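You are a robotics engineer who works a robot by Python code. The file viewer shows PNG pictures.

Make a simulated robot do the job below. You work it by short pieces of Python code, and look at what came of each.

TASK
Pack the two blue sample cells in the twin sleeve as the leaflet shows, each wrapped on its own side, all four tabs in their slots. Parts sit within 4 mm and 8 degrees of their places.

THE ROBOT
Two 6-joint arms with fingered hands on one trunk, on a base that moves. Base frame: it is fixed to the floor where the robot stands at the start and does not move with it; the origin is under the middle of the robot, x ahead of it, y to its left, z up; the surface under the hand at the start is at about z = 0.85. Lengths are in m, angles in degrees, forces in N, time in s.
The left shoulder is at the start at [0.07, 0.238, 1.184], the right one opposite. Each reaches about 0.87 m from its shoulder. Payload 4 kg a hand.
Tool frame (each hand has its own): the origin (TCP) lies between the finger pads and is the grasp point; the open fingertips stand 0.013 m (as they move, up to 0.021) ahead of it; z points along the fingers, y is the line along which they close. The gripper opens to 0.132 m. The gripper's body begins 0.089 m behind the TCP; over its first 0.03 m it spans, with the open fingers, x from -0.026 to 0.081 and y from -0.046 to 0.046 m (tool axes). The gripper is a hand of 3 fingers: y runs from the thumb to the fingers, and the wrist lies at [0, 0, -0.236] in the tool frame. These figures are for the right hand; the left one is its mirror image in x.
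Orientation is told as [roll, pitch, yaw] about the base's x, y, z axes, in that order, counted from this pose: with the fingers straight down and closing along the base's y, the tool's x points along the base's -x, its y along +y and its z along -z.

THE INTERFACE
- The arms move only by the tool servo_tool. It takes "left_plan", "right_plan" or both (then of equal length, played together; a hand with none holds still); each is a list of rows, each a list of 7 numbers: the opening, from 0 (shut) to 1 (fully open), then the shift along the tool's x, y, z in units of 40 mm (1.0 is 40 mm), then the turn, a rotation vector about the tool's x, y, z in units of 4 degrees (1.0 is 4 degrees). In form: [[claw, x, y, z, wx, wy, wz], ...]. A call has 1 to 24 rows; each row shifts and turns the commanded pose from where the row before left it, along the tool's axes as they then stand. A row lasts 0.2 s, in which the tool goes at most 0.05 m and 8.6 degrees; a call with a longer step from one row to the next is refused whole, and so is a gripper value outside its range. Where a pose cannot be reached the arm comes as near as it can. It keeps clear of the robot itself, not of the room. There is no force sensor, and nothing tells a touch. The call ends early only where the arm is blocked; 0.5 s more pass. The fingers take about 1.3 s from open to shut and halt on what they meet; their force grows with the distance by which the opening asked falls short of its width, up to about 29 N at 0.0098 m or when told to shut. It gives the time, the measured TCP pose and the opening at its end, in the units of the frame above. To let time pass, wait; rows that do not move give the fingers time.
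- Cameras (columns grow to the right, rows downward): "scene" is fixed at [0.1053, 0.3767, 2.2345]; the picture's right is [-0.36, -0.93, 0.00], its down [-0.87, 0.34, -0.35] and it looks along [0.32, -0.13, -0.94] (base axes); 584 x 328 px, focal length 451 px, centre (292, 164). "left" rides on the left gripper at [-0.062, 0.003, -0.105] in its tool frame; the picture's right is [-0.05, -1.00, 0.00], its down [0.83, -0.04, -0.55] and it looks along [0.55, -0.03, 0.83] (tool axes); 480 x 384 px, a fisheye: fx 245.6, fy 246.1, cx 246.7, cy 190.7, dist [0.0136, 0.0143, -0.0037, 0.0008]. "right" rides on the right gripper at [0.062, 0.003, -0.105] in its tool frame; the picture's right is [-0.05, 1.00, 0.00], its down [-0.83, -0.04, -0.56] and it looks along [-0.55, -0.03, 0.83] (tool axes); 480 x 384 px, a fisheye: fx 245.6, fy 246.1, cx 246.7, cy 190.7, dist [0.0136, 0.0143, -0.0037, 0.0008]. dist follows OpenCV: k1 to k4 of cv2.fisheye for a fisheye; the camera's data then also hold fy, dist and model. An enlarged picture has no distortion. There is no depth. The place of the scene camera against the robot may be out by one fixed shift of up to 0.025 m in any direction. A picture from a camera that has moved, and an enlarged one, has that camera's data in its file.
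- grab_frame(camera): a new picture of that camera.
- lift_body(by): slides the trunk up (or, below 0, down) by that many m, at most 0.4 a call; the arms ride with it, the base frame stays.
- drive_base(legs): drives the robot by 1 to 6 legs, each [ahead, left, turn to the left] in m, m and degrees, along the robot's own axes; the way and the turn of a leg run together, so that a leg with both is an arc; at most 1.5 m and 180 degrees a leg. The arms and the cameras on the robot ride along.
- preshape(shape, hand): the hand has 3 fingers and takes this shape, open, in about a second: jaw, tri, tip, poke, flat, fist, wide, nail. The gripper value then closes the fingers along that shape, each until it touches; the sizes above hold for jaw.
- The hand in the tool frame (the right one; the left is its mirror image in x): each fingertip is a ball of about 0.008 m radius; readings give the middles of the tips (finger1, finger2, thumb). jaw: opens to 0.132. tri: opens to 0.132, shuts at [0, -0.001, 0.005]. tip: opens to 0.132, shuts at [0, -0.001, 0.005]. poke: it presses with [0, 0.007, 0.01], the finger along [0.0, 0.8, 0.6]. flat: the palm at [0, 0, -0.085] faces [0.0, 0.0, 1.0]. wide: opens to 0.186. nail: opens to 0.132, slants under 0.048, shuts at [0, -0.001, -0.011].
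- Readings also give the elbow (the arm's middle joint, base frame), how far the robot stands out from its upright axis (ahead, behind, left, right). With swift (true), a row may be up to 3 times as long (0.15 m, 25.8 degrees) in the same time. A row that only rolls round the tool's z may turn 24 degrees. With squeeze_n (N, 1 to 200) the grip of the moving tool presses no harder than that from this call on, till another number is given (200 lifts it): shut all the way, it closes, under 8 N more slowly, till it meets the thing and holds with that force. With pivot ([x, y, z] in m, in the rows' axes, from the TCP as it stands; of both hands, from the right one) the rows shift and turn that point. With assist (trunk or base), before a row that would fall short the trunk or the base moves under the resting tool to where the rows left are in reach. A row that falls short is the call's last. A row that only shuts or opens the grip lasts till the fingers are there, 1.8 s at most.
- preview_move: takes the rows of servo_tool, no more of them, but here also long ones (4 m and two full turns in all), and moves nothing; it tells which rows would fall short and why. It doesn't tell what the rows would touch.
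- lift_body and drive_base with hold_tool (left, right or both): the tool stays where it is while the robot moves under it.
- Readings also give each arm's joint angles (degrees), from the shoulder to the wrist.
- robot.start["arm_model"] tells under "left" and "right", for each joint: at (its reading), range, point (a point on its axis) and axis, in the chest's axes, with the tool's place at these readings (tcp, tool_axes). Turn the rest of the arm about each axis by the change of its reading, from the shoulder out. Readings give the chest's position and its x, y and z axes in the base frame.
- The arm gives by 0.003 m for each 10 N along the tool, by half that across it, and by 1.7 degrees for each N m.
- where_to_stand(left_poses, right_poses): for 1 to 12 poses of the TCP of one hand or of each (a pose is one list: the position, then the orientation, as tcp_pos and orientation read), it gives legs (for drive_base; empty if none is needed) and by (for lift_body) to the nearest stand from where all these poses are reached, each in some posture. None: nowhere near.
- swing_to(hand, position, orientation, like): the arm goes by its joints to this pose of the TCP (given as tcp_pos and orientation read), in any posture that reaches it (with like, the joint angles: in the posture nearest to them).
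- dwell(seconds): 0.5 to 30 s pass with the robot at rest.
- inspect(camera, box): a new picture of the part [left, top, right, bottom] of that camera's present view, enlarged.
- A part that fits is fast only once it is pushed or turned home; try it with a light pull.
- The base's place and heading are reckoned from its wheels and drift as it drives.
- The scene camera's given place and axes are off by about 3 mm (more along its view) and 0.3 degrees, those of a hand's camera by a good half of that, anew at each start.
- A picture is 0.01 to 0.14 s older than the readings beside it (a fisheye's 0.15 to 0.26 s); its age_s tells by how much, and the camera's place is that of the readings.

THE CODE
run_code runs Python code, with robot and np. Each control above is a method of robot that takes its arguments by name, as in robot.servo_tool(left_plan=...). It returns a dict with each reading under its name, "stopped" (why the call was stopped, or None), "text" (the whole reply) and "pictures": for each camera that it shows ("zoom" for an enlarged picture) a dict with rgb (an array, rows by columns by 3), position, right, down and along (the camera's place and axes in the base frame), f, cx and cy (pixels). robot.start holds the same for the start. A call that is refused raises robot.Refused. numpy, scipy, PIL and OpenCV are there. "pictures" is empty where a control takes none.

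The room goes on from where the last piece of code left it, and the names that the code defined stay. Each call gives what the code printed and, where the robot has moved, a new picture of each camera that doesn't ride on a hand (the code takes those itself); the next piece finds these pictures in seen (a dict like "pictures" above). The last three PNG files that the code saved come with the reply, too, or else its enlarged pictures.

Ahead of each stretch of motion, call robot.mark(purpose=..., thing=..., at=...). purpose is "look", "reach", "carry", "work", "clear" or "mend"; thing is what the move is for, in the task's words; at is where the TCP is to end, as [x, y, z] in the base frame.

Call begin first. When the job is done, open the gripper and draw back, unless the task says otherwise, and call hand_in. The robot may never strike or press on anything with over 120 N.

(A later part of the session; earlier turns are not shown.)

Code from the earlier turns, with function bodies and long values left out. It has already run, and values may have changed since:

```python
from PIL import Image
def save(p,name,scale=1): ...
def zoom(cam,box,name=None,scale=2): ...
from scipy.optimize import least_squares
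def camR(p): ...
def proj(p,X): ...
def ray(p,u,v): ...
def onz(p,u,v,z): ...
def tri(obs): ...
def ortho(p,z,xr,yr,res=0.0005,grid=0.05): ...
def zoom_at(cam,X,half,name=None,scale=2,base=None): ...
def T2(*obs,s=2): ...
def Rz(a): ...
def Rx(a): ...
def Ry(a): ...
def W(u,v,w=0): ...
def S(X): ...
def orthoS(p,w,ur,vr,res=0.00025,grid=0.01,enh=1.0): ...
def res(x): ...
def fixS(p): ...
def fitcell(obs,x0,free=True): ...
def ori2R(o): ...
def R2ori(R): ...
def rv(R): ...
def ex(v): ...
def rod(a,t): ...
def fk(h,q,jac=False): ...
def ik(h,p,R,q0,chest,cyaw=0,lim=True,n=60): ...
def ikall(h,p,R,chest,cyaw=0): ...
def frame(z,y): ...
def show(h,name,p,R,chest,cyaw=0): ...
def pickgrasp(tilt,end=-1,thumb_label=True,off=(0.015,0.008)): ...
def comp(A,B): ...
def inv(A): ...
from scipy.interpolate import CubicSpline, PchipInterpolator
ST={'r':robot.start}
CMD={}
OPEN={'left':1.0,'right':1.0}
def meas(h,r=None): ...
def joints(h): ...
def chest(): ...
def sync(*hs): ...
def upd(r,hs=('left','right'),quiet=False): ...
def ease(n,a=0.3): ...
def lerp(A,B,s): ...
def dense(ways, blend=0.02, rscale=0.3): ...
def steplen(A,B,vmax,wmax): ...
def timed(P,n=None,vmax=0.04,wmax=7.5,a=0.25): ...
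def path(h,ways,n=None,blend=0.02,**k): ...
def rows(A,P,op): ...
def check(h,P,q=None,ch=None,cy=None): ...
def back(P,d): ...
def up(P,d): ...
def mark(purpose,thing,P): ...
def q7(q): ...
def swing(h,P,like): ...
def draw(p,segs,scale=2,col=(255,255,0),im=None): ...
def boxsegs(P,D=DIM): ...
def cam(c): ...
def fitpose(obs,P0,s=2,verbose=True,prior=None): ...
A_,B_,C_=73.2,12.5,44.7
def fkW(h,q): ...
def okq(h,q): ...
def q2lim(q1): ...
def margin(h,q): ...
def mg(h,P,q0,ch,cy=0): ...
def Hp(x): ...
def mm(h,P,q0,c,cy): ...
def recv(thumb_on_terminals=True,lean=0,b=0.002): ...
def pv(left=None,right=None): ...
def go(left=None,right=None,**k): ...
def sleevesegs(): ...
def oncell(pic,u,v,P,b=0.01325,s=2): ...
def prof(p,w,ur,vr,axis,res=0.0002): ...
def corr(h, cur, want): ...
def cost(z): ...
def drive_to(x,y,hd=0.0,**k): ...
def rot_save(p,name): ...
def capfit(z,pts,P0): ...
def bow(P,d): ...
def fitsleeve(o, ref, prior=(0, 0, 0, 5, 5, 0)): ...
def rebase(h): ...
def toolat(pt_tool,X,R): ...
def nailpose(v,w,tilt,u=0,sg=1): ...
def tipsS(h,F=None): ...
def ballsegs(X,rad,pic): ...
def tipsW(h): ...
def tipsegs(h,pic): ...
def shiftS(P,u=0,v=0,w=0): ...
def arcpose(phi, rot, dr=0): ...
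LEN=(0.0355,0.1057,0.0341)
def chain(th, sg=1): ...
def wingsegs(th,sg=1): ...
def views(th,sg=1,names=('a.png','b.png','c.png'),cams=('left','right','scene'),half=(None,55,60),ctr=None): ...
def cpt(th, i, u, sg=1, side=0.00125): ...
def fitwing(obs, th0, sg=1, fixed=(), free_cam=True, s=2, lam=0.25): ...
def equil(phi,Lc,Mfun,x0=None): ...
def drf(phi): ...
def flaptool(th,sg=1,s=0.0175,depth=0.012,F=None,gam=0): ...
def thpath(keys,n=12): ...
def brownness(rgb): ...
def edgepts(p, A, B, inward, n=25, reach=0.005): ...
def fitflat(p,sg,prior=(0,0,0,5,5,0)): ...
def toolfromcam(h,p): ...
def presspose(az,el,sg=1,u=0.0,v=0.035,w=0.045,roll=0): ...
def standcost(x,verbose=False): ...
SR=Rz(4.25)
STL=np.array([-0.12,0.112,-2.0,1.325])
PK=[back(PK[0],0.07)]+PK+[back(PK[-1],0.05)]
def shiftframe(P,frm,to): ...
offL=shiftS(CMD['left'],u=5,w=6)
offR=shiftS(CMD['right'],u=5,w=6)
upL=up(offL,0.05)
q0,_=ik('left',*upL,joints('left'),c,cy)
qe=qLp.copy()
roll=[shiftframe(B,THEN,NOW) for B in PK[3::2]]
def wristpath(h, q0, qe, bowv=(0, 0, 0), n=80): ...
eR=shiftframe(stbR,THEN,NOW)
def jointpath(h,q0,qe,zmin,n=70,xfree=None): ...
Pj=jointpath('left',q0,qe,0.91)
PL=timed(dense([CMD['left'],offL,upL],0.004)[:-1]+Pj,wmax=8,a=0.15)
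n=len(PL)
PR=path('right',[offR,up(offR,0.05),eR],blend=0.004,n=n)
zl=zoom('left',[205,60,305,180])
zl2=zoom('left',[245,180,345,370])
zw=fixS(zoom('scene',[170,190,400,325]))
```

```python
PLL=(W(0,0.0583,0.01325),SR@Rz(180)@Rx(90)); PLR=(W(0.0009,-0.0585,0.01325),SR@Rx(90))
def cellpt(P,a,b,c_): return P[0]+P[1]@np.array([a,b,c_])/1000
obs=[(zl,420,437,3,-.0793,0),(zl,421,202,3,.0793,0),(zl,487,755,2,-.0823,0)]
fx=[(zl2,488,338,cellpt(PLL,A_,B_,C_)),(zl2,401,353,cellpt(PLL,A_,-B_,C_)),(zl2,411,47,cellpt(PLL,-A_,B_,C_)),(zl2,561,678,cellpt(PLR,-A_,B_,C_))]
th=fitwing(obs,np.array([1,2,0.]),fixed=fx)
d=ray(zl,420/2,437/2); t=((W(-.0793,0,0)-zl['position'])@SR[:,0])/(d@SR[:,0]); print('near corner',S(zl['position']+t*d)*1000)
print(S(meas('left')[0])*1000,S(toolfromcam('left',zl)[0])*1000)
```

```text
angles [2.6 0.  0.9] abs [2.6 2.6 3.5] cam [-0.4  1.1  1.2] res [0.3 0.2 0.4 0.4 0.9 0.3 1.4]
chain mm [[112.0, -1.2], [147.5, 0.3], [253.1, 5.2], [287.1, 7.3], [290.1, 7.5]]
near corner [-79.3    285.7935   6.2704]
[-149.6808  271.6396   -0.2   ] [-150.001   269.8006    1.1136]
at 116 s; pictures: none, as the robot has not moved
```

```python
Tm=toolfromcam('left',zl)
want=(W(-0.0738,0.2687,0.0072),flaptool((0,0,14))[1])
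tg=corr('left',Tm,want)
P=path('left',[back(tg,0.03),tg],n=8); check('left',P)
if pv(left=P):
    mark('reach','left end flap of the twin sleeve',tg)
    r=go(left=P,lo=np.interp(np.arange(8),[0,5,7],[0.85,0.26,0.2]))
    z1=zoom('left',[170,100,330,260],'a.png')
    r=go(left=[tg],lo=0.0,squeeze_n=20); print(r['left_fingertips'])
    z2=zoom('left',[170,100,330,260],'b.png')
    zr=zoom_at('right',W(-0.06,0.26,0),25,'c.png')
```

```text
left n 8 min margin 2 at 7 [-42.  35.  80.  38.  49. 168.] end [-42.  35.  80.  38.  49. 168.] max dq 2.0 err 0.0000
left every row is in reach
t 118.4 stopped: None chest [-0.1206, 0.1138, 1.3273]
  left [0.2272 0.5978 0.8605] [-89.9, -14.2, 94.4] w 0.0287 err mm [-0.3  0.1  1.8] deg [0.2 0.1 0.2] q [-43.  36.  81.  39.  50. 167.]
t 120.2 stopped: None chest [-0.1196, 0.1128, 1.3271]
  left [0.2282 0.5978 0.8601] [-89.8, -14.2, 94.4] w 0.0013 err mm [0.7 0.1 1.4] deg [0.2 0.2 0.2] q [-43.  36.  81.  39.  50. 167.]
[[-0.0117, 0.0094, 0.0036], [0.0122, 0.0045, 0.004], [0.0002, -0.008, 0.0031]]
at 120 s; pictures: scene, a.png, b.png, c.png
```

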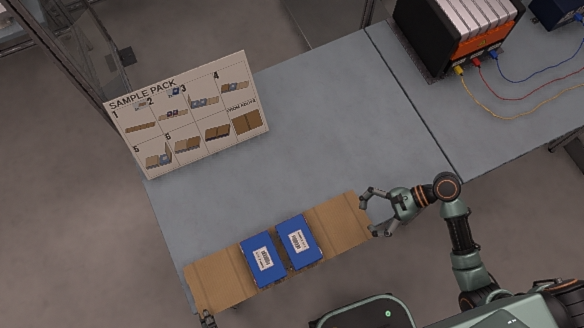

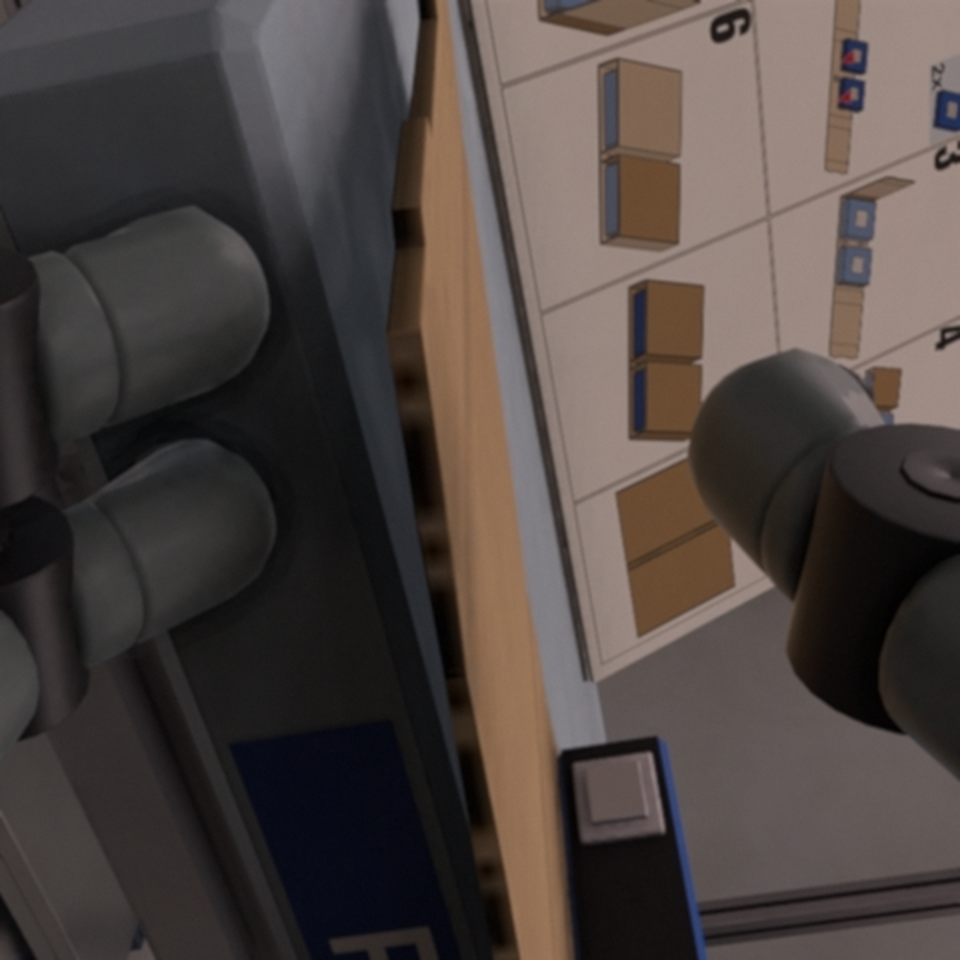

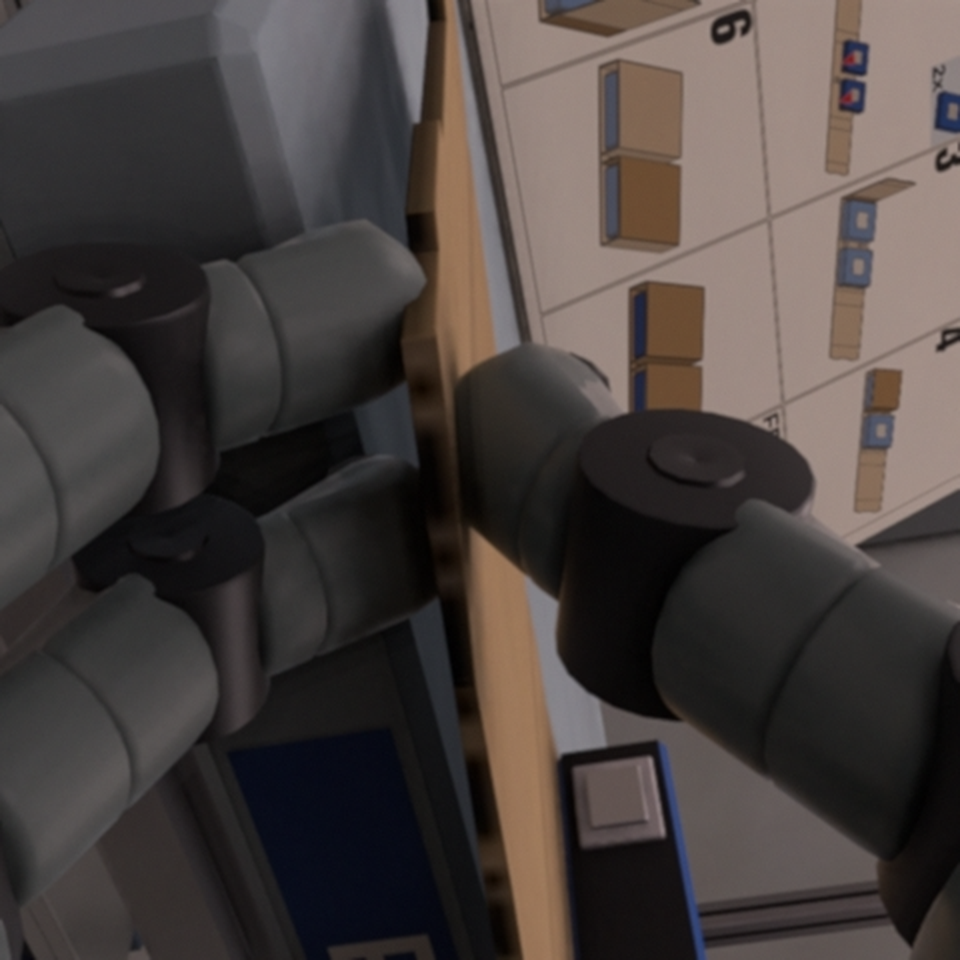

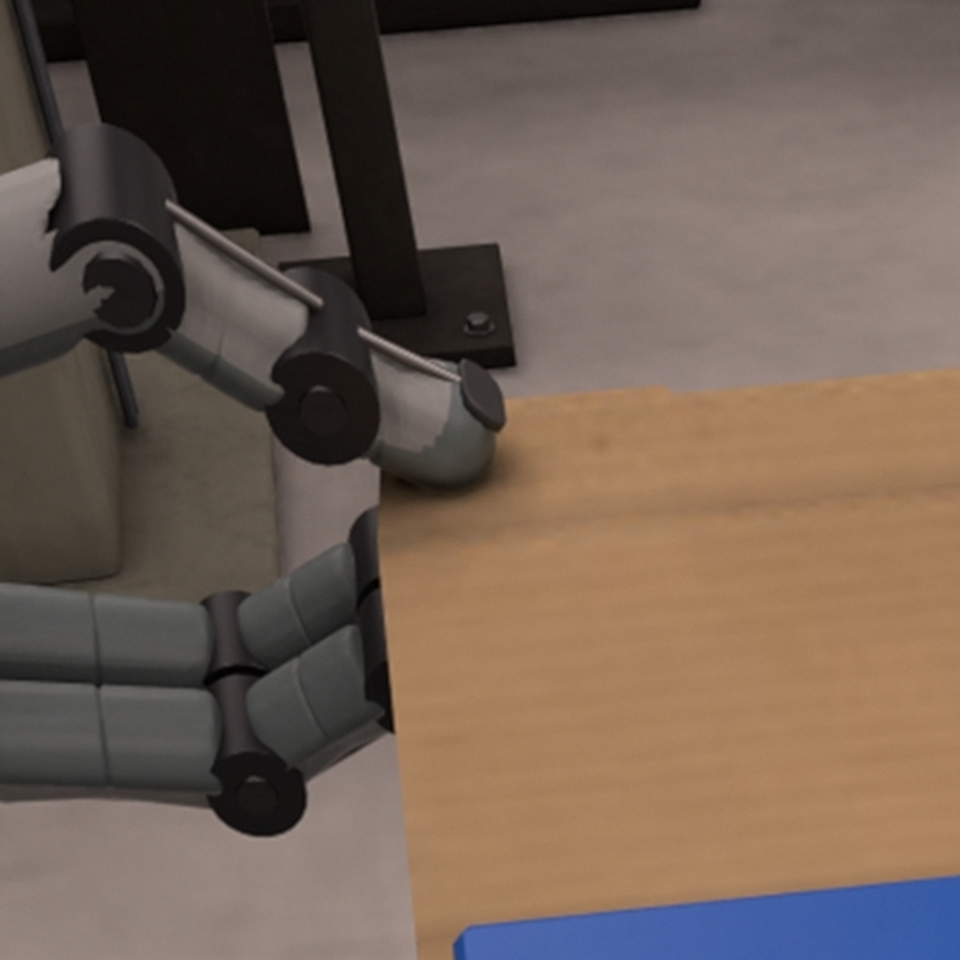

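```python
def flapframe(th,sg=1):
    c_=chain(th,sg); return W(0,*c_[2]),SR@Rx(sg*float(np.sum(th)))
def onplane(p,u,v,uu,s=2):
    d=ray(p,u/s,v/s); t=((W(uu,0,0)-p['position'])@SR[:,0])/(d@SR[:,0]); return S(p['position']+t*d)*1000
print(onplane(z2,420,342,-.0793),onplane(z2,465,690,-.0823),S(toolfromcam('left',z2)[0])*1000,S(CMD['left'][0])*1000)
TH=np.array([2.7,0.3,1.5]); GF=comp(inv(flapframe(TH)),CMD['left']); print(GF[0]*1000)
def thdense(keys,n=25):
    K=np.array(keys,float); t=np.r_[0,np.cumsum(np.abs(np.diff(K,axis=0)).sum(1))]; f=PchipInterpolator(t,K,axis=0); return f(np.linspace(0,t[-1],n*(len(K)-1)+1))
def foldpath(keys,G,sg=1,**k): return timed([comp(flapframe(t,sg),G) for t in thdense(keys)],**k)
P=foldpath([TH,(12,13,5),(45,24,8)],GF,vmax=0.025,wmax=7); check('left',P)
def profile(th,sg=1,name='a.png',h='left'):
    p=cam(h); Image.fromarray(draw(p,wingsegs(th,sg))).save(name); return p
if pv(left=P):
    mark('work','left wing of the twin sleeve',P[-1])
    r=go(left=P); print(r['left_fingertips']); TH=np.array([45,24,8.])
    pl=profile(TH); z2=zoom('left',[170,100,330,260],'b.png')
    zr=zoom_at('right',W(0,0.15,0.06),70); Image.fromarray(draw(zr,wingsegs(TH))).save('c.png')
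```

```text
[-79.3    285.2571   7.18  ] [-82.3   252.331   4.448] [-72.4184 268.7896   6.3439] [-73.4557 270.4016   5.7181]
[-73.4557  17.3138  -1.5994]
left n 14 min margin 2 at 11 [-63.  52. 119.  76.  51.  62.] end [-63.  51. 120.  76.  50.  57.] max dq 11.0 err 0.0000
left every row is in reach
t 123.4 stopped: None chest [-0.1195, 0.1128, 1.3271]
  left [0.2344 0.5096 0.9927] [-88.7, -86.3, 93.3] w 0.0017 err mm [0.2 1.6 0.7] deg [-0.2  0.1  0.3] q [-63.  51. 121.  77.  51.  57.]
[[-0.0114, 0.0087, 0.0051], [0.0122, 0.0045, 0.004], [0.0002, -0.008, 0.0031]]
at 123 s; pictures: scene, a.png, b.png, c.png
```

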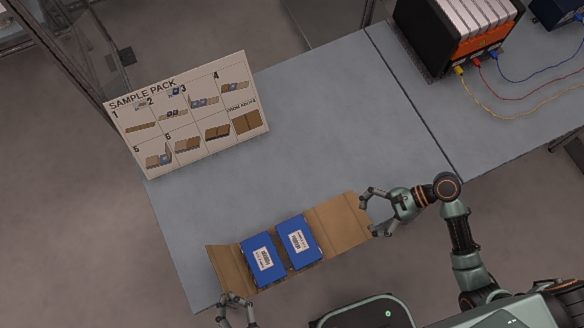

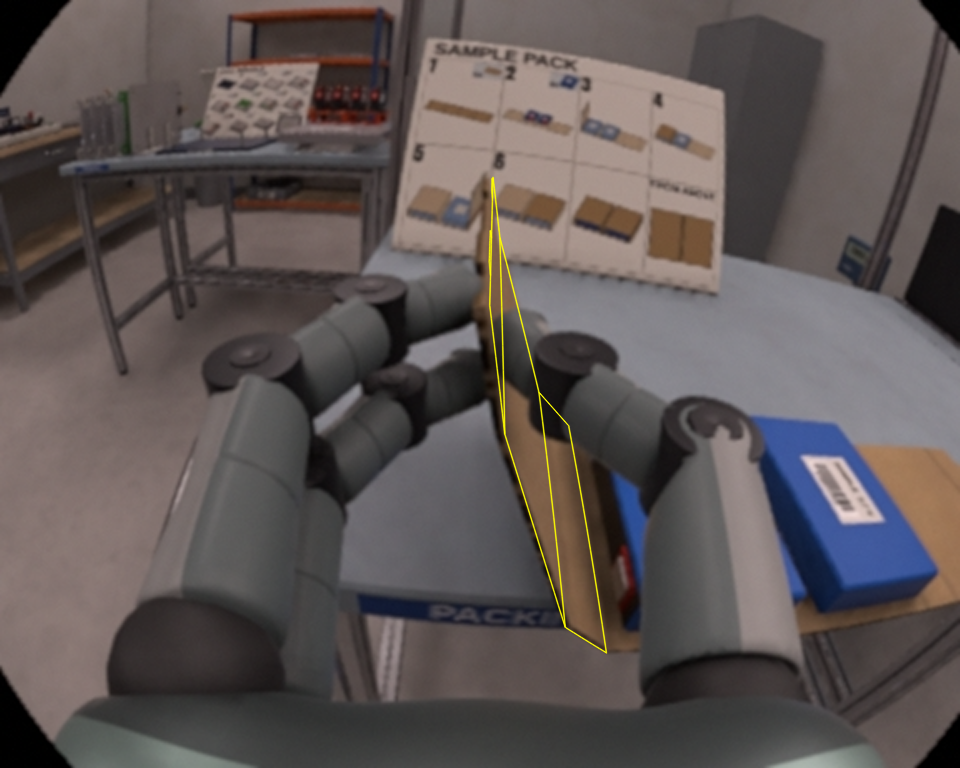

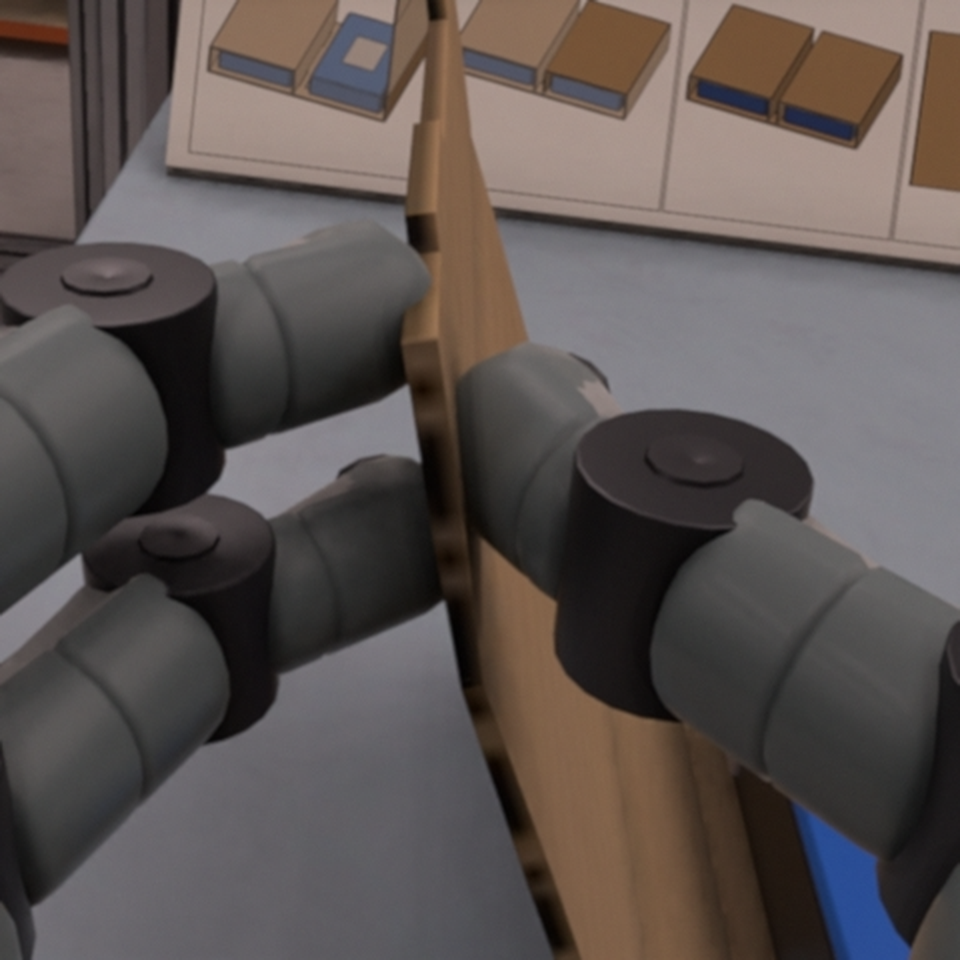

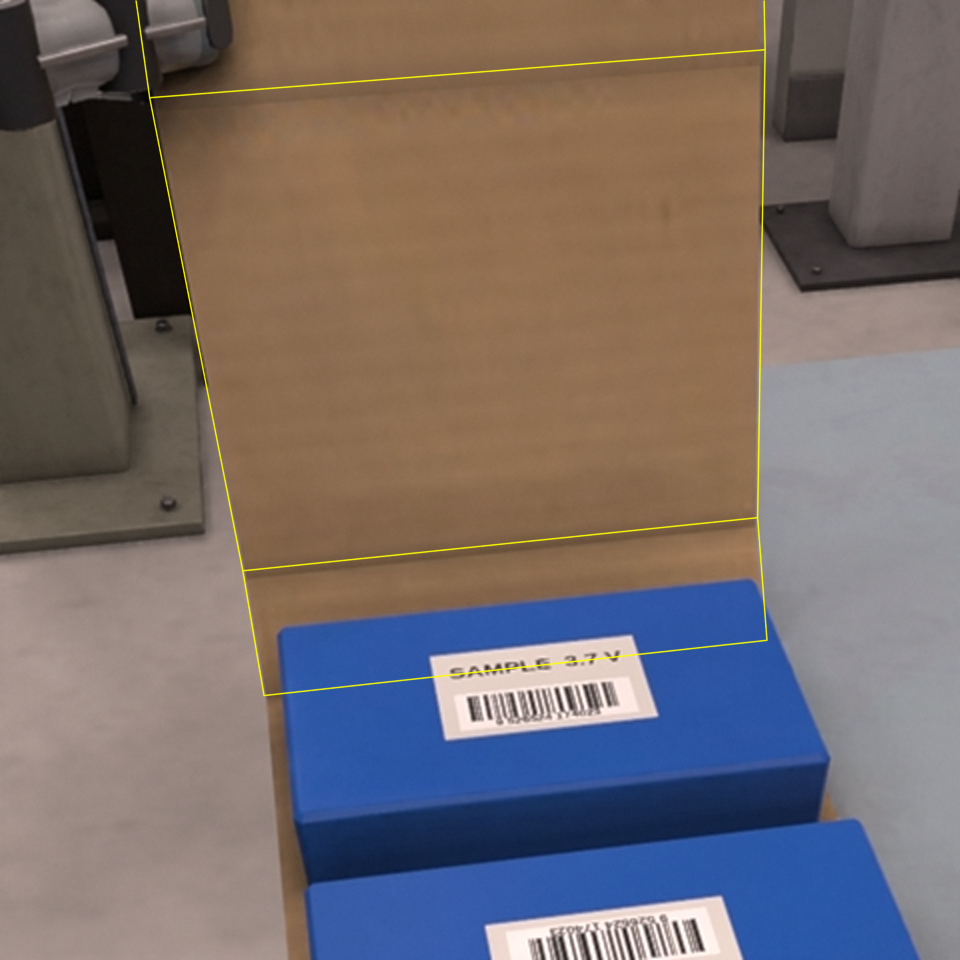

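```python
print(LEN)
for t in [(45,24,8),(70,30,8),(90,33,10),(90,30,60),(90,30,112),(90,55,110),(90,78,100),(90,90,90)]:
    print(t,np.round(chain(t,1)*1000,1).tolist())
ps=views(TH)
keys=[TH,(70,30,8),(90,35,12)]
P=foldpath(keys,GF,vmax=0.025,wmax=7); check('left',P); pv(left=P)
print(CMD['left'][0],comp(flapframe(TH,1),GF)[0])
```

```text
(0.0355, 0.1057, 0.0341)
(45, 24, 8) [[112.0, -1.2], [137.1, 23.9], [175.0, 122.5], [182.7, 155.8], [183.3, 158.7]]
(70, 30, 8) [[112.0, -1.2], [124.1, 32.1], [105.8, 136.2], [95.2, 168.6], [94.3, 171.5]]
(90, 33, 10) [[112.0, -1.2], [112.0, 34.2], [54.4, 122.9], [31.2, 147.8], [29.1, 150.0]]
(90, 30, 60) [[112.0, -1.2], [112.0, 34.2], [59.2, 125.8], [25.1, 125.8], [22.1, 125.8]]
(90, 30, 112) [[112.0, -1.2], [112.0, 34.2], [59.2, 125.8], [38.2, 98.9], [36.3, 96.6]]
(90, 55, 110) [[112.0, -1.2], [112.0, 34.2], [25.4, 94.9], [16.6, 61.9], [15.8, 59.0]]
(90, 78, 100) [[112.0, -1.2], [112.0, 34.2], [8.6, 56.2], [7.4, 22.1], [7.3, 19.1]]
(90, 90, 90) [[112.0, -1.2], [112.0, 34.2], [6.3, 34.3], [6.3, 0.2], [6.3, -2.8]]
left n 12 min margin 2 at 0 [-63.  50. 121.  76.  50.  56.] end [-53.   2. 125.  23.  19.  13.] max dq 10.0 err 0.0000
left every row is in reach
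[0.2342 0.508  0.992 ] [0.2342 0.508  0.992 ]
at 123 s; pictures: scene, a.png, b.png, c.png
```

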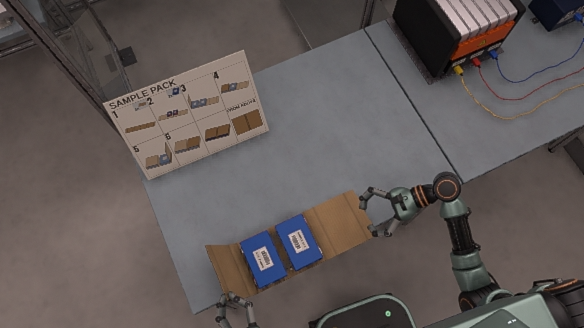

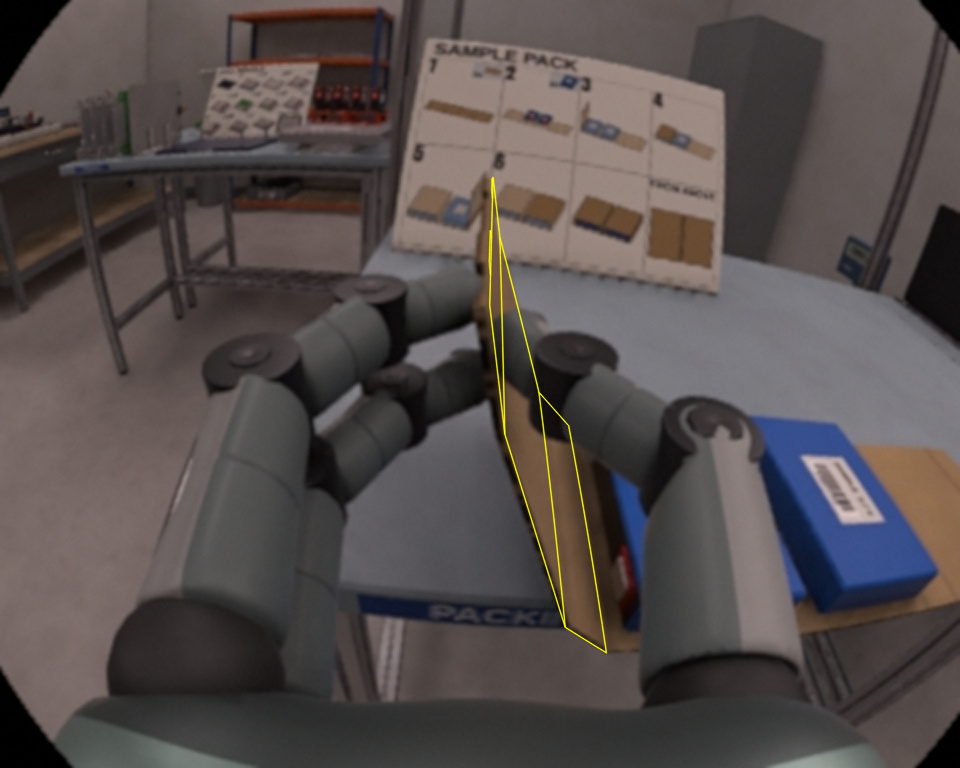

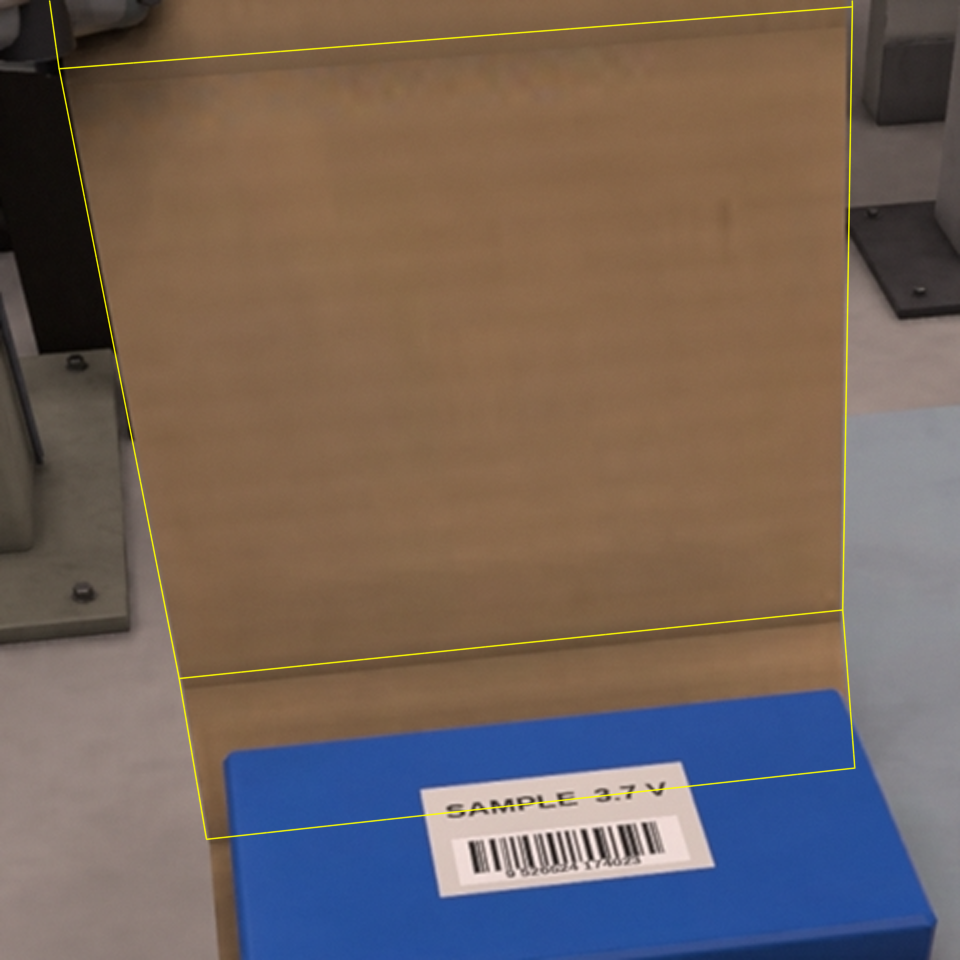

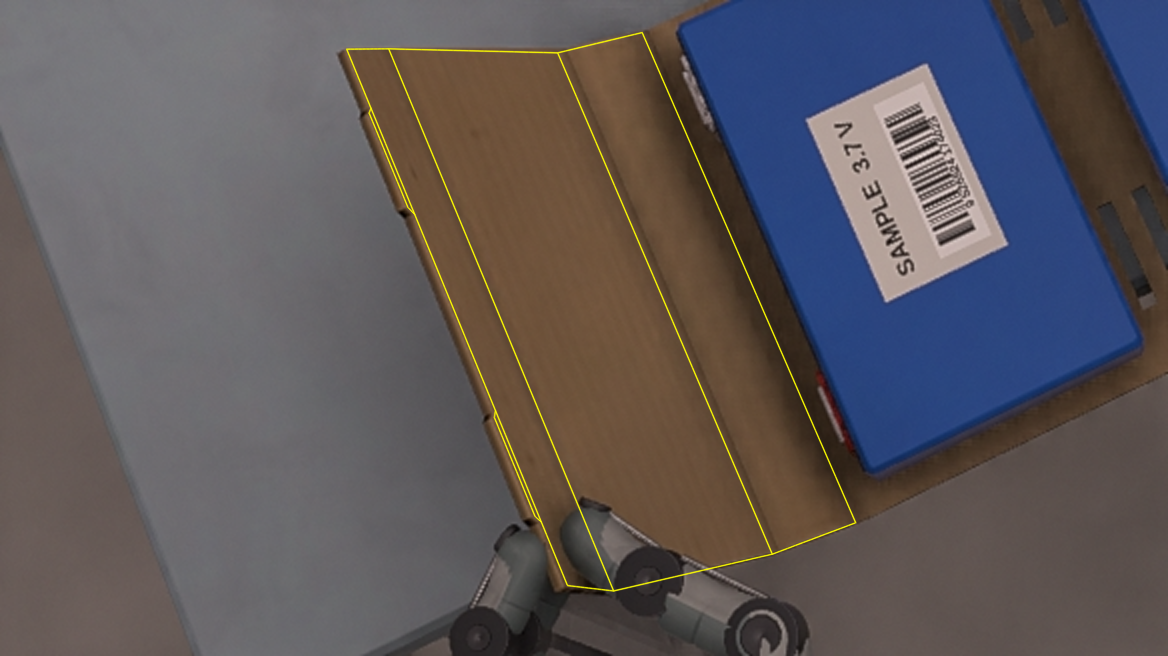

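```python
keys=[TH,(70,31,10),(88,38,18)]
P=foldpath(keys,GF,vmax=0.025,wmax=7); check('left',P)
if pv(left=P):
    mark('work','left wing of the twin sleeve',P[-1]); r=go(left=P); TH=np.array(keys[-1],float)
    print(ST['r']['left_fingertips'],joints('left'))
    ps=views(TH)
```

```text
left n 13 min margin 2 at 0 [-63.  50. 121.  76.  50.  56.] end [-53.   1. 125.  21.  19.   7.] max dq 10.0 err 0.0000
left every row is in reach
t 126.4 stopped: None chest [-0.1206, 0.113, 1.328]
  left [0.2468 0.3654 0.9852] [89.7, -26.7, -85.6] w 0.0019 err mm [ 2.1 -0.6  1. ] deg [-0.2  0.3  0. ] q [-53.   0. 125.  21.  18.   7.]
[[-0.0114, 0.0087, 0.0051], [0.0122, 0.0045, 0.004], [0.0002, -0.008, 0.0031]] [-52.9   0.5 125.3  20.9  18.5   7.1]
at 126 s; pictures: scene, a.png, b.png, c.png
```

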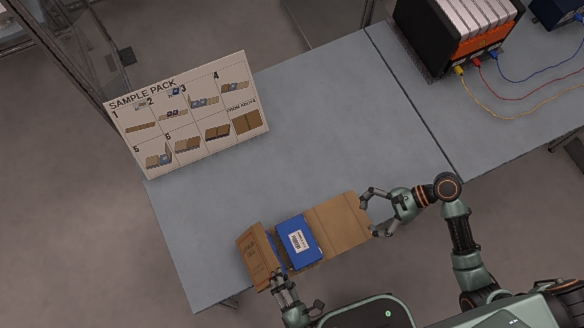

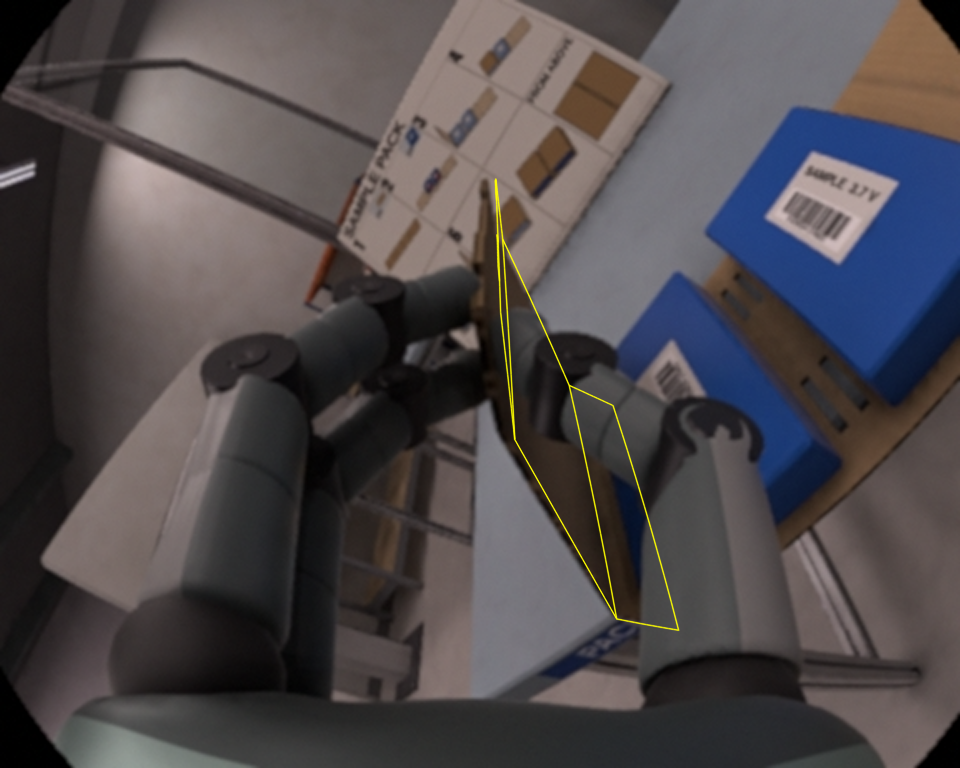

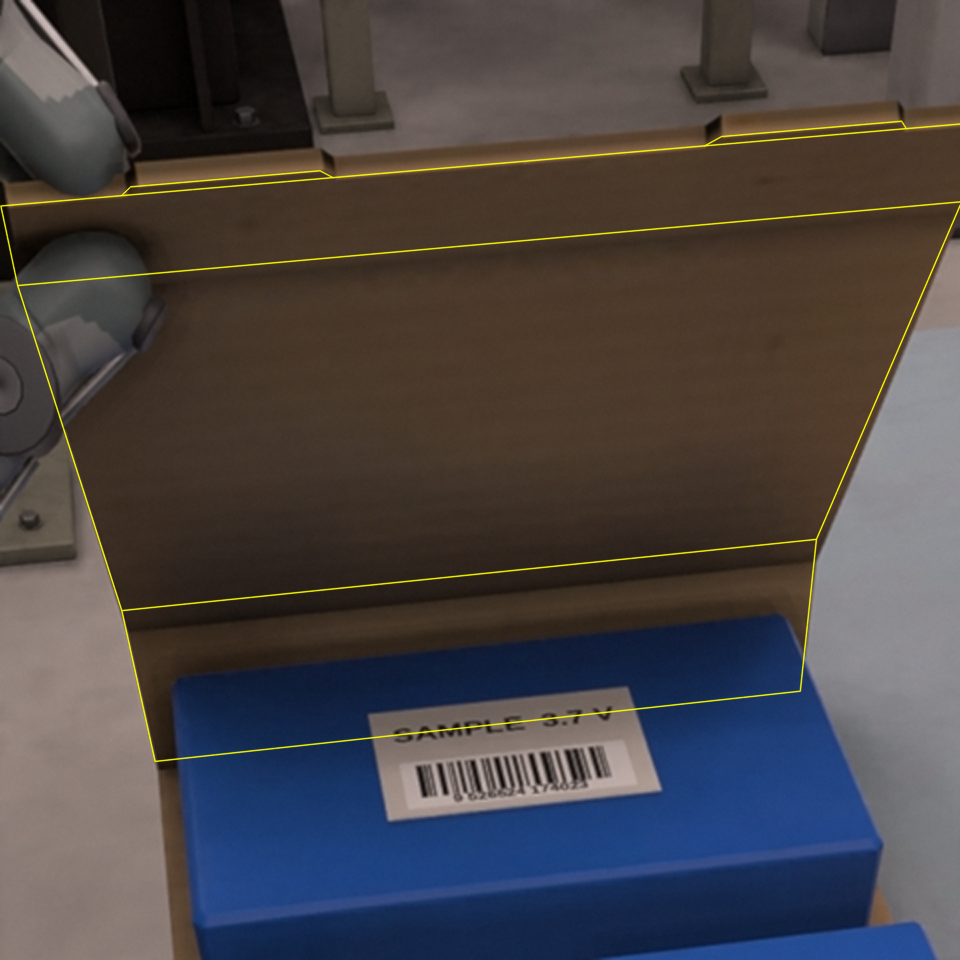

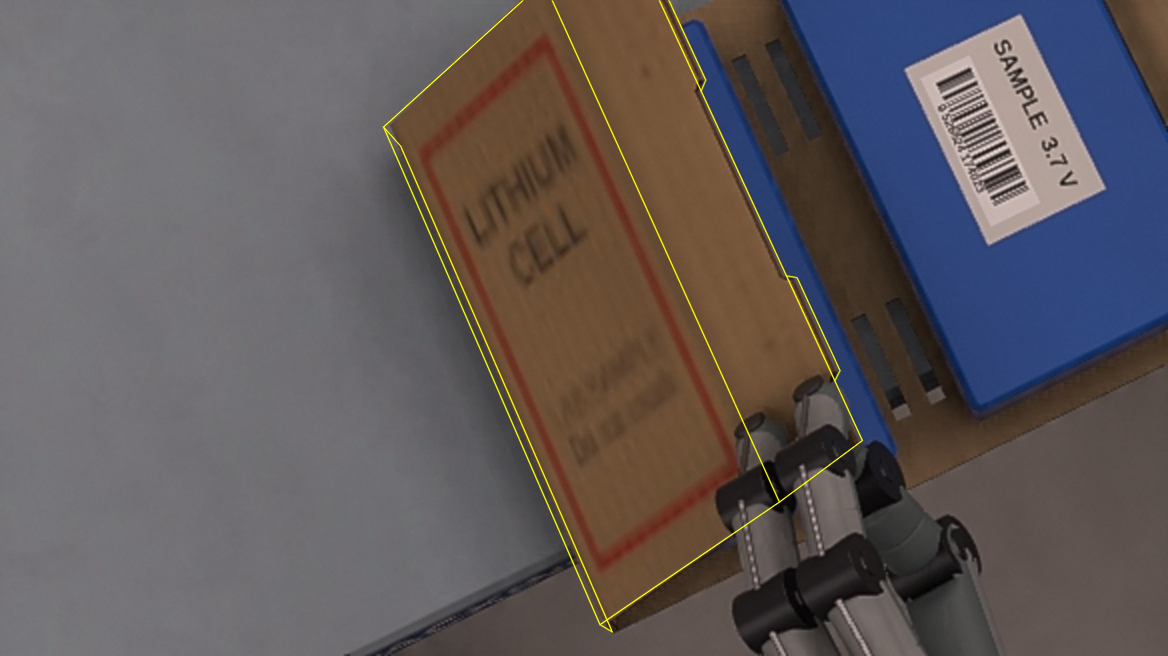

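```python
keys=[TH,(90,37,60),(91,38,108)]
P=foldpath(keys,GF,vmax=0.025,wmax=7); check('left',P)
if pv(left=P):
    mark('work','end flap of the left wing',P[-1]); r=go(left=P); TH=np.array(keys[-1],float)
    print(ST['r']['left_fingertips'],joints('left'))
    ps=views(TH)
```

```text
left n 18 min margin 7 at 0 [-52.   1. 124.  21.  19.   7.] end [-50.  -0. 118.  15.  22. -81.] max dq 7.0 err 0.0000
left every row is in reach
t 130.3 stopped: None chest [-0.1201, 0.1132, 1.3279]
  left [0.2463 0.3618 0.9552] [90.0, 65.6, -85.4] w 0.0019 err mm [ 1.3 -0.3 -0.5] deg [-0.9 -0.1  0.3] q [-50.  -1. 119.  14.  22. -80.]
[[-0.0114, 0.0087, 0.0051], [0.012, 0.0039, 0.0047], [0.0002, -0.008, 0.0031]] [-50.4  -1.  118.7  14.5  22.5 -79.7]
at 130 s; pictures: scene, a.png, b.png, c.png
```

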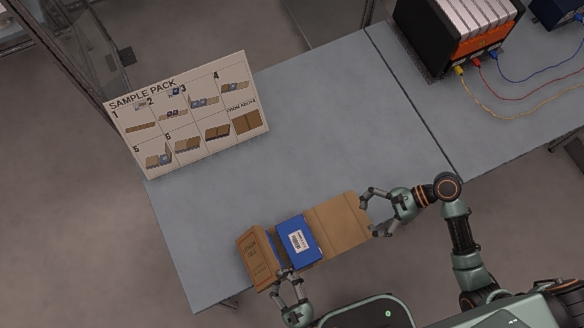

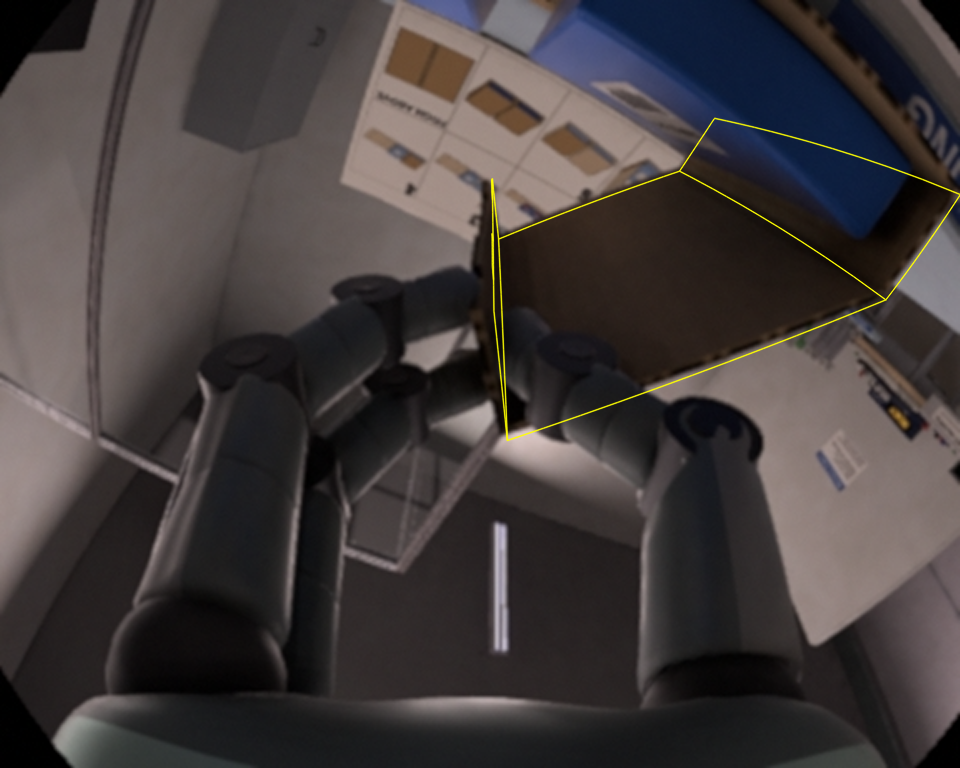

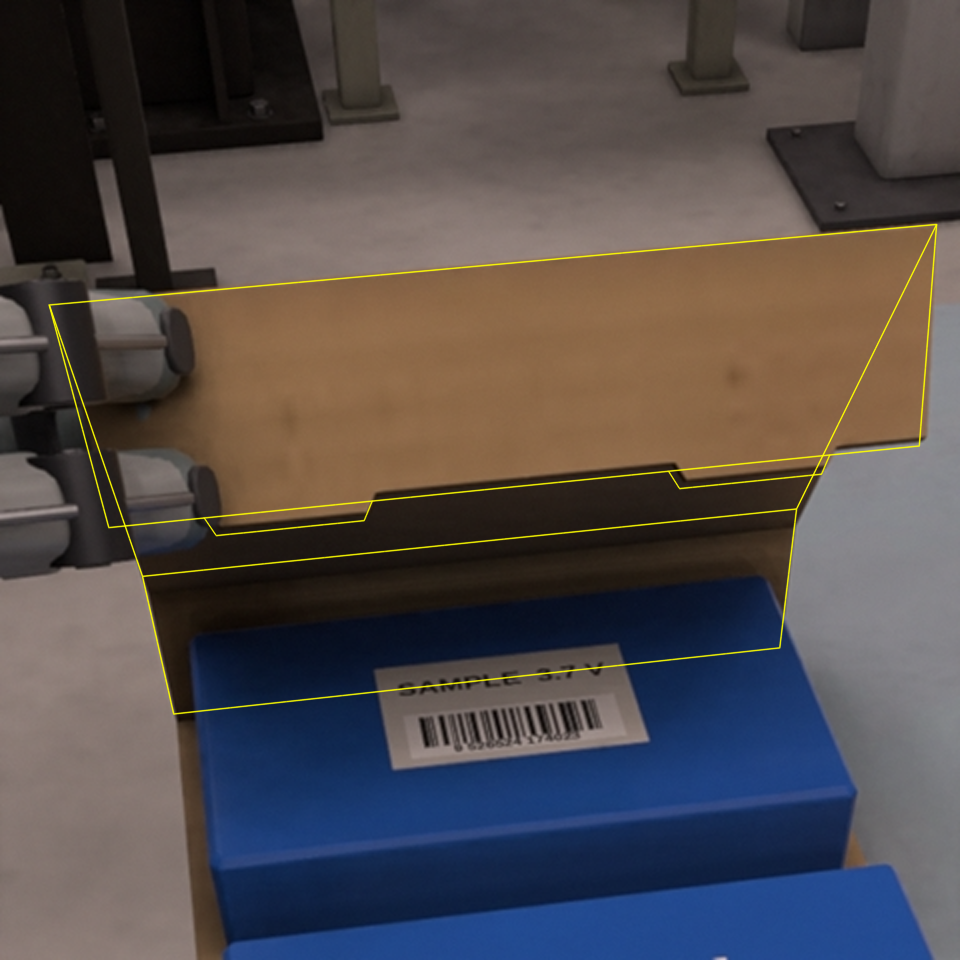

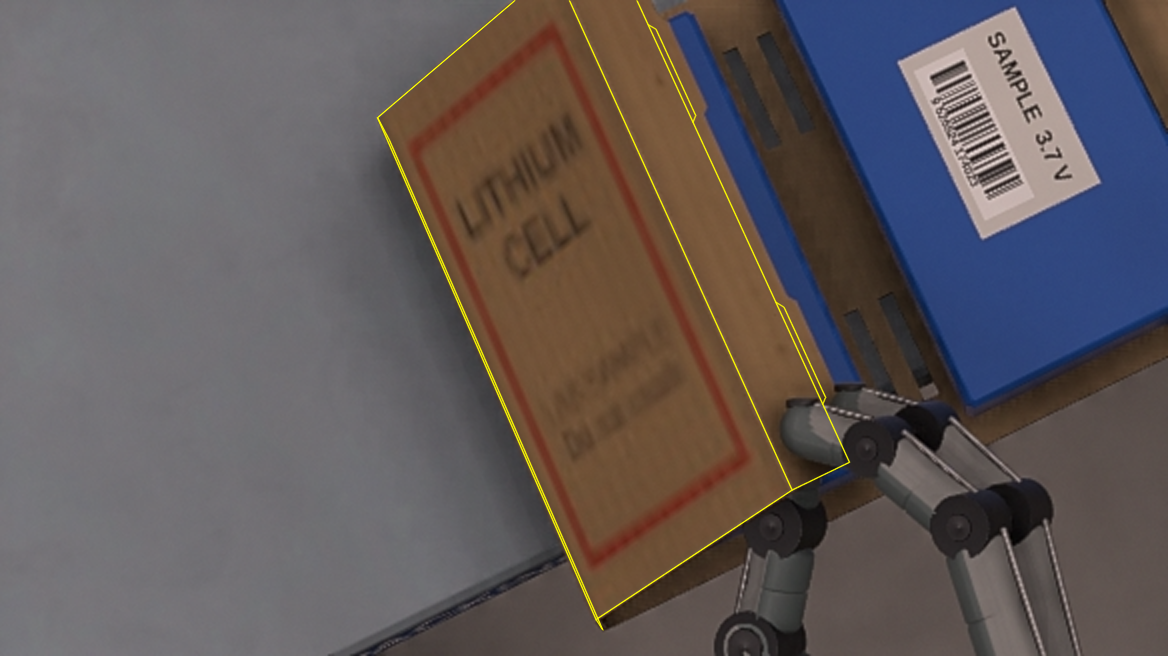

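```python
zl=zoom('left',[170,70,350,250]); Image.fromarray(draw(zl,wingsegs(TH,1))).save('a.png')
zl2=zoom('left',[220,40,480,260],'b.png')
zr=zoom_at('right',W(-0.05,0.04,0.1),30,'c.png')
```

```text
at 130 s; pictures: a.png, b.png, c.png
```

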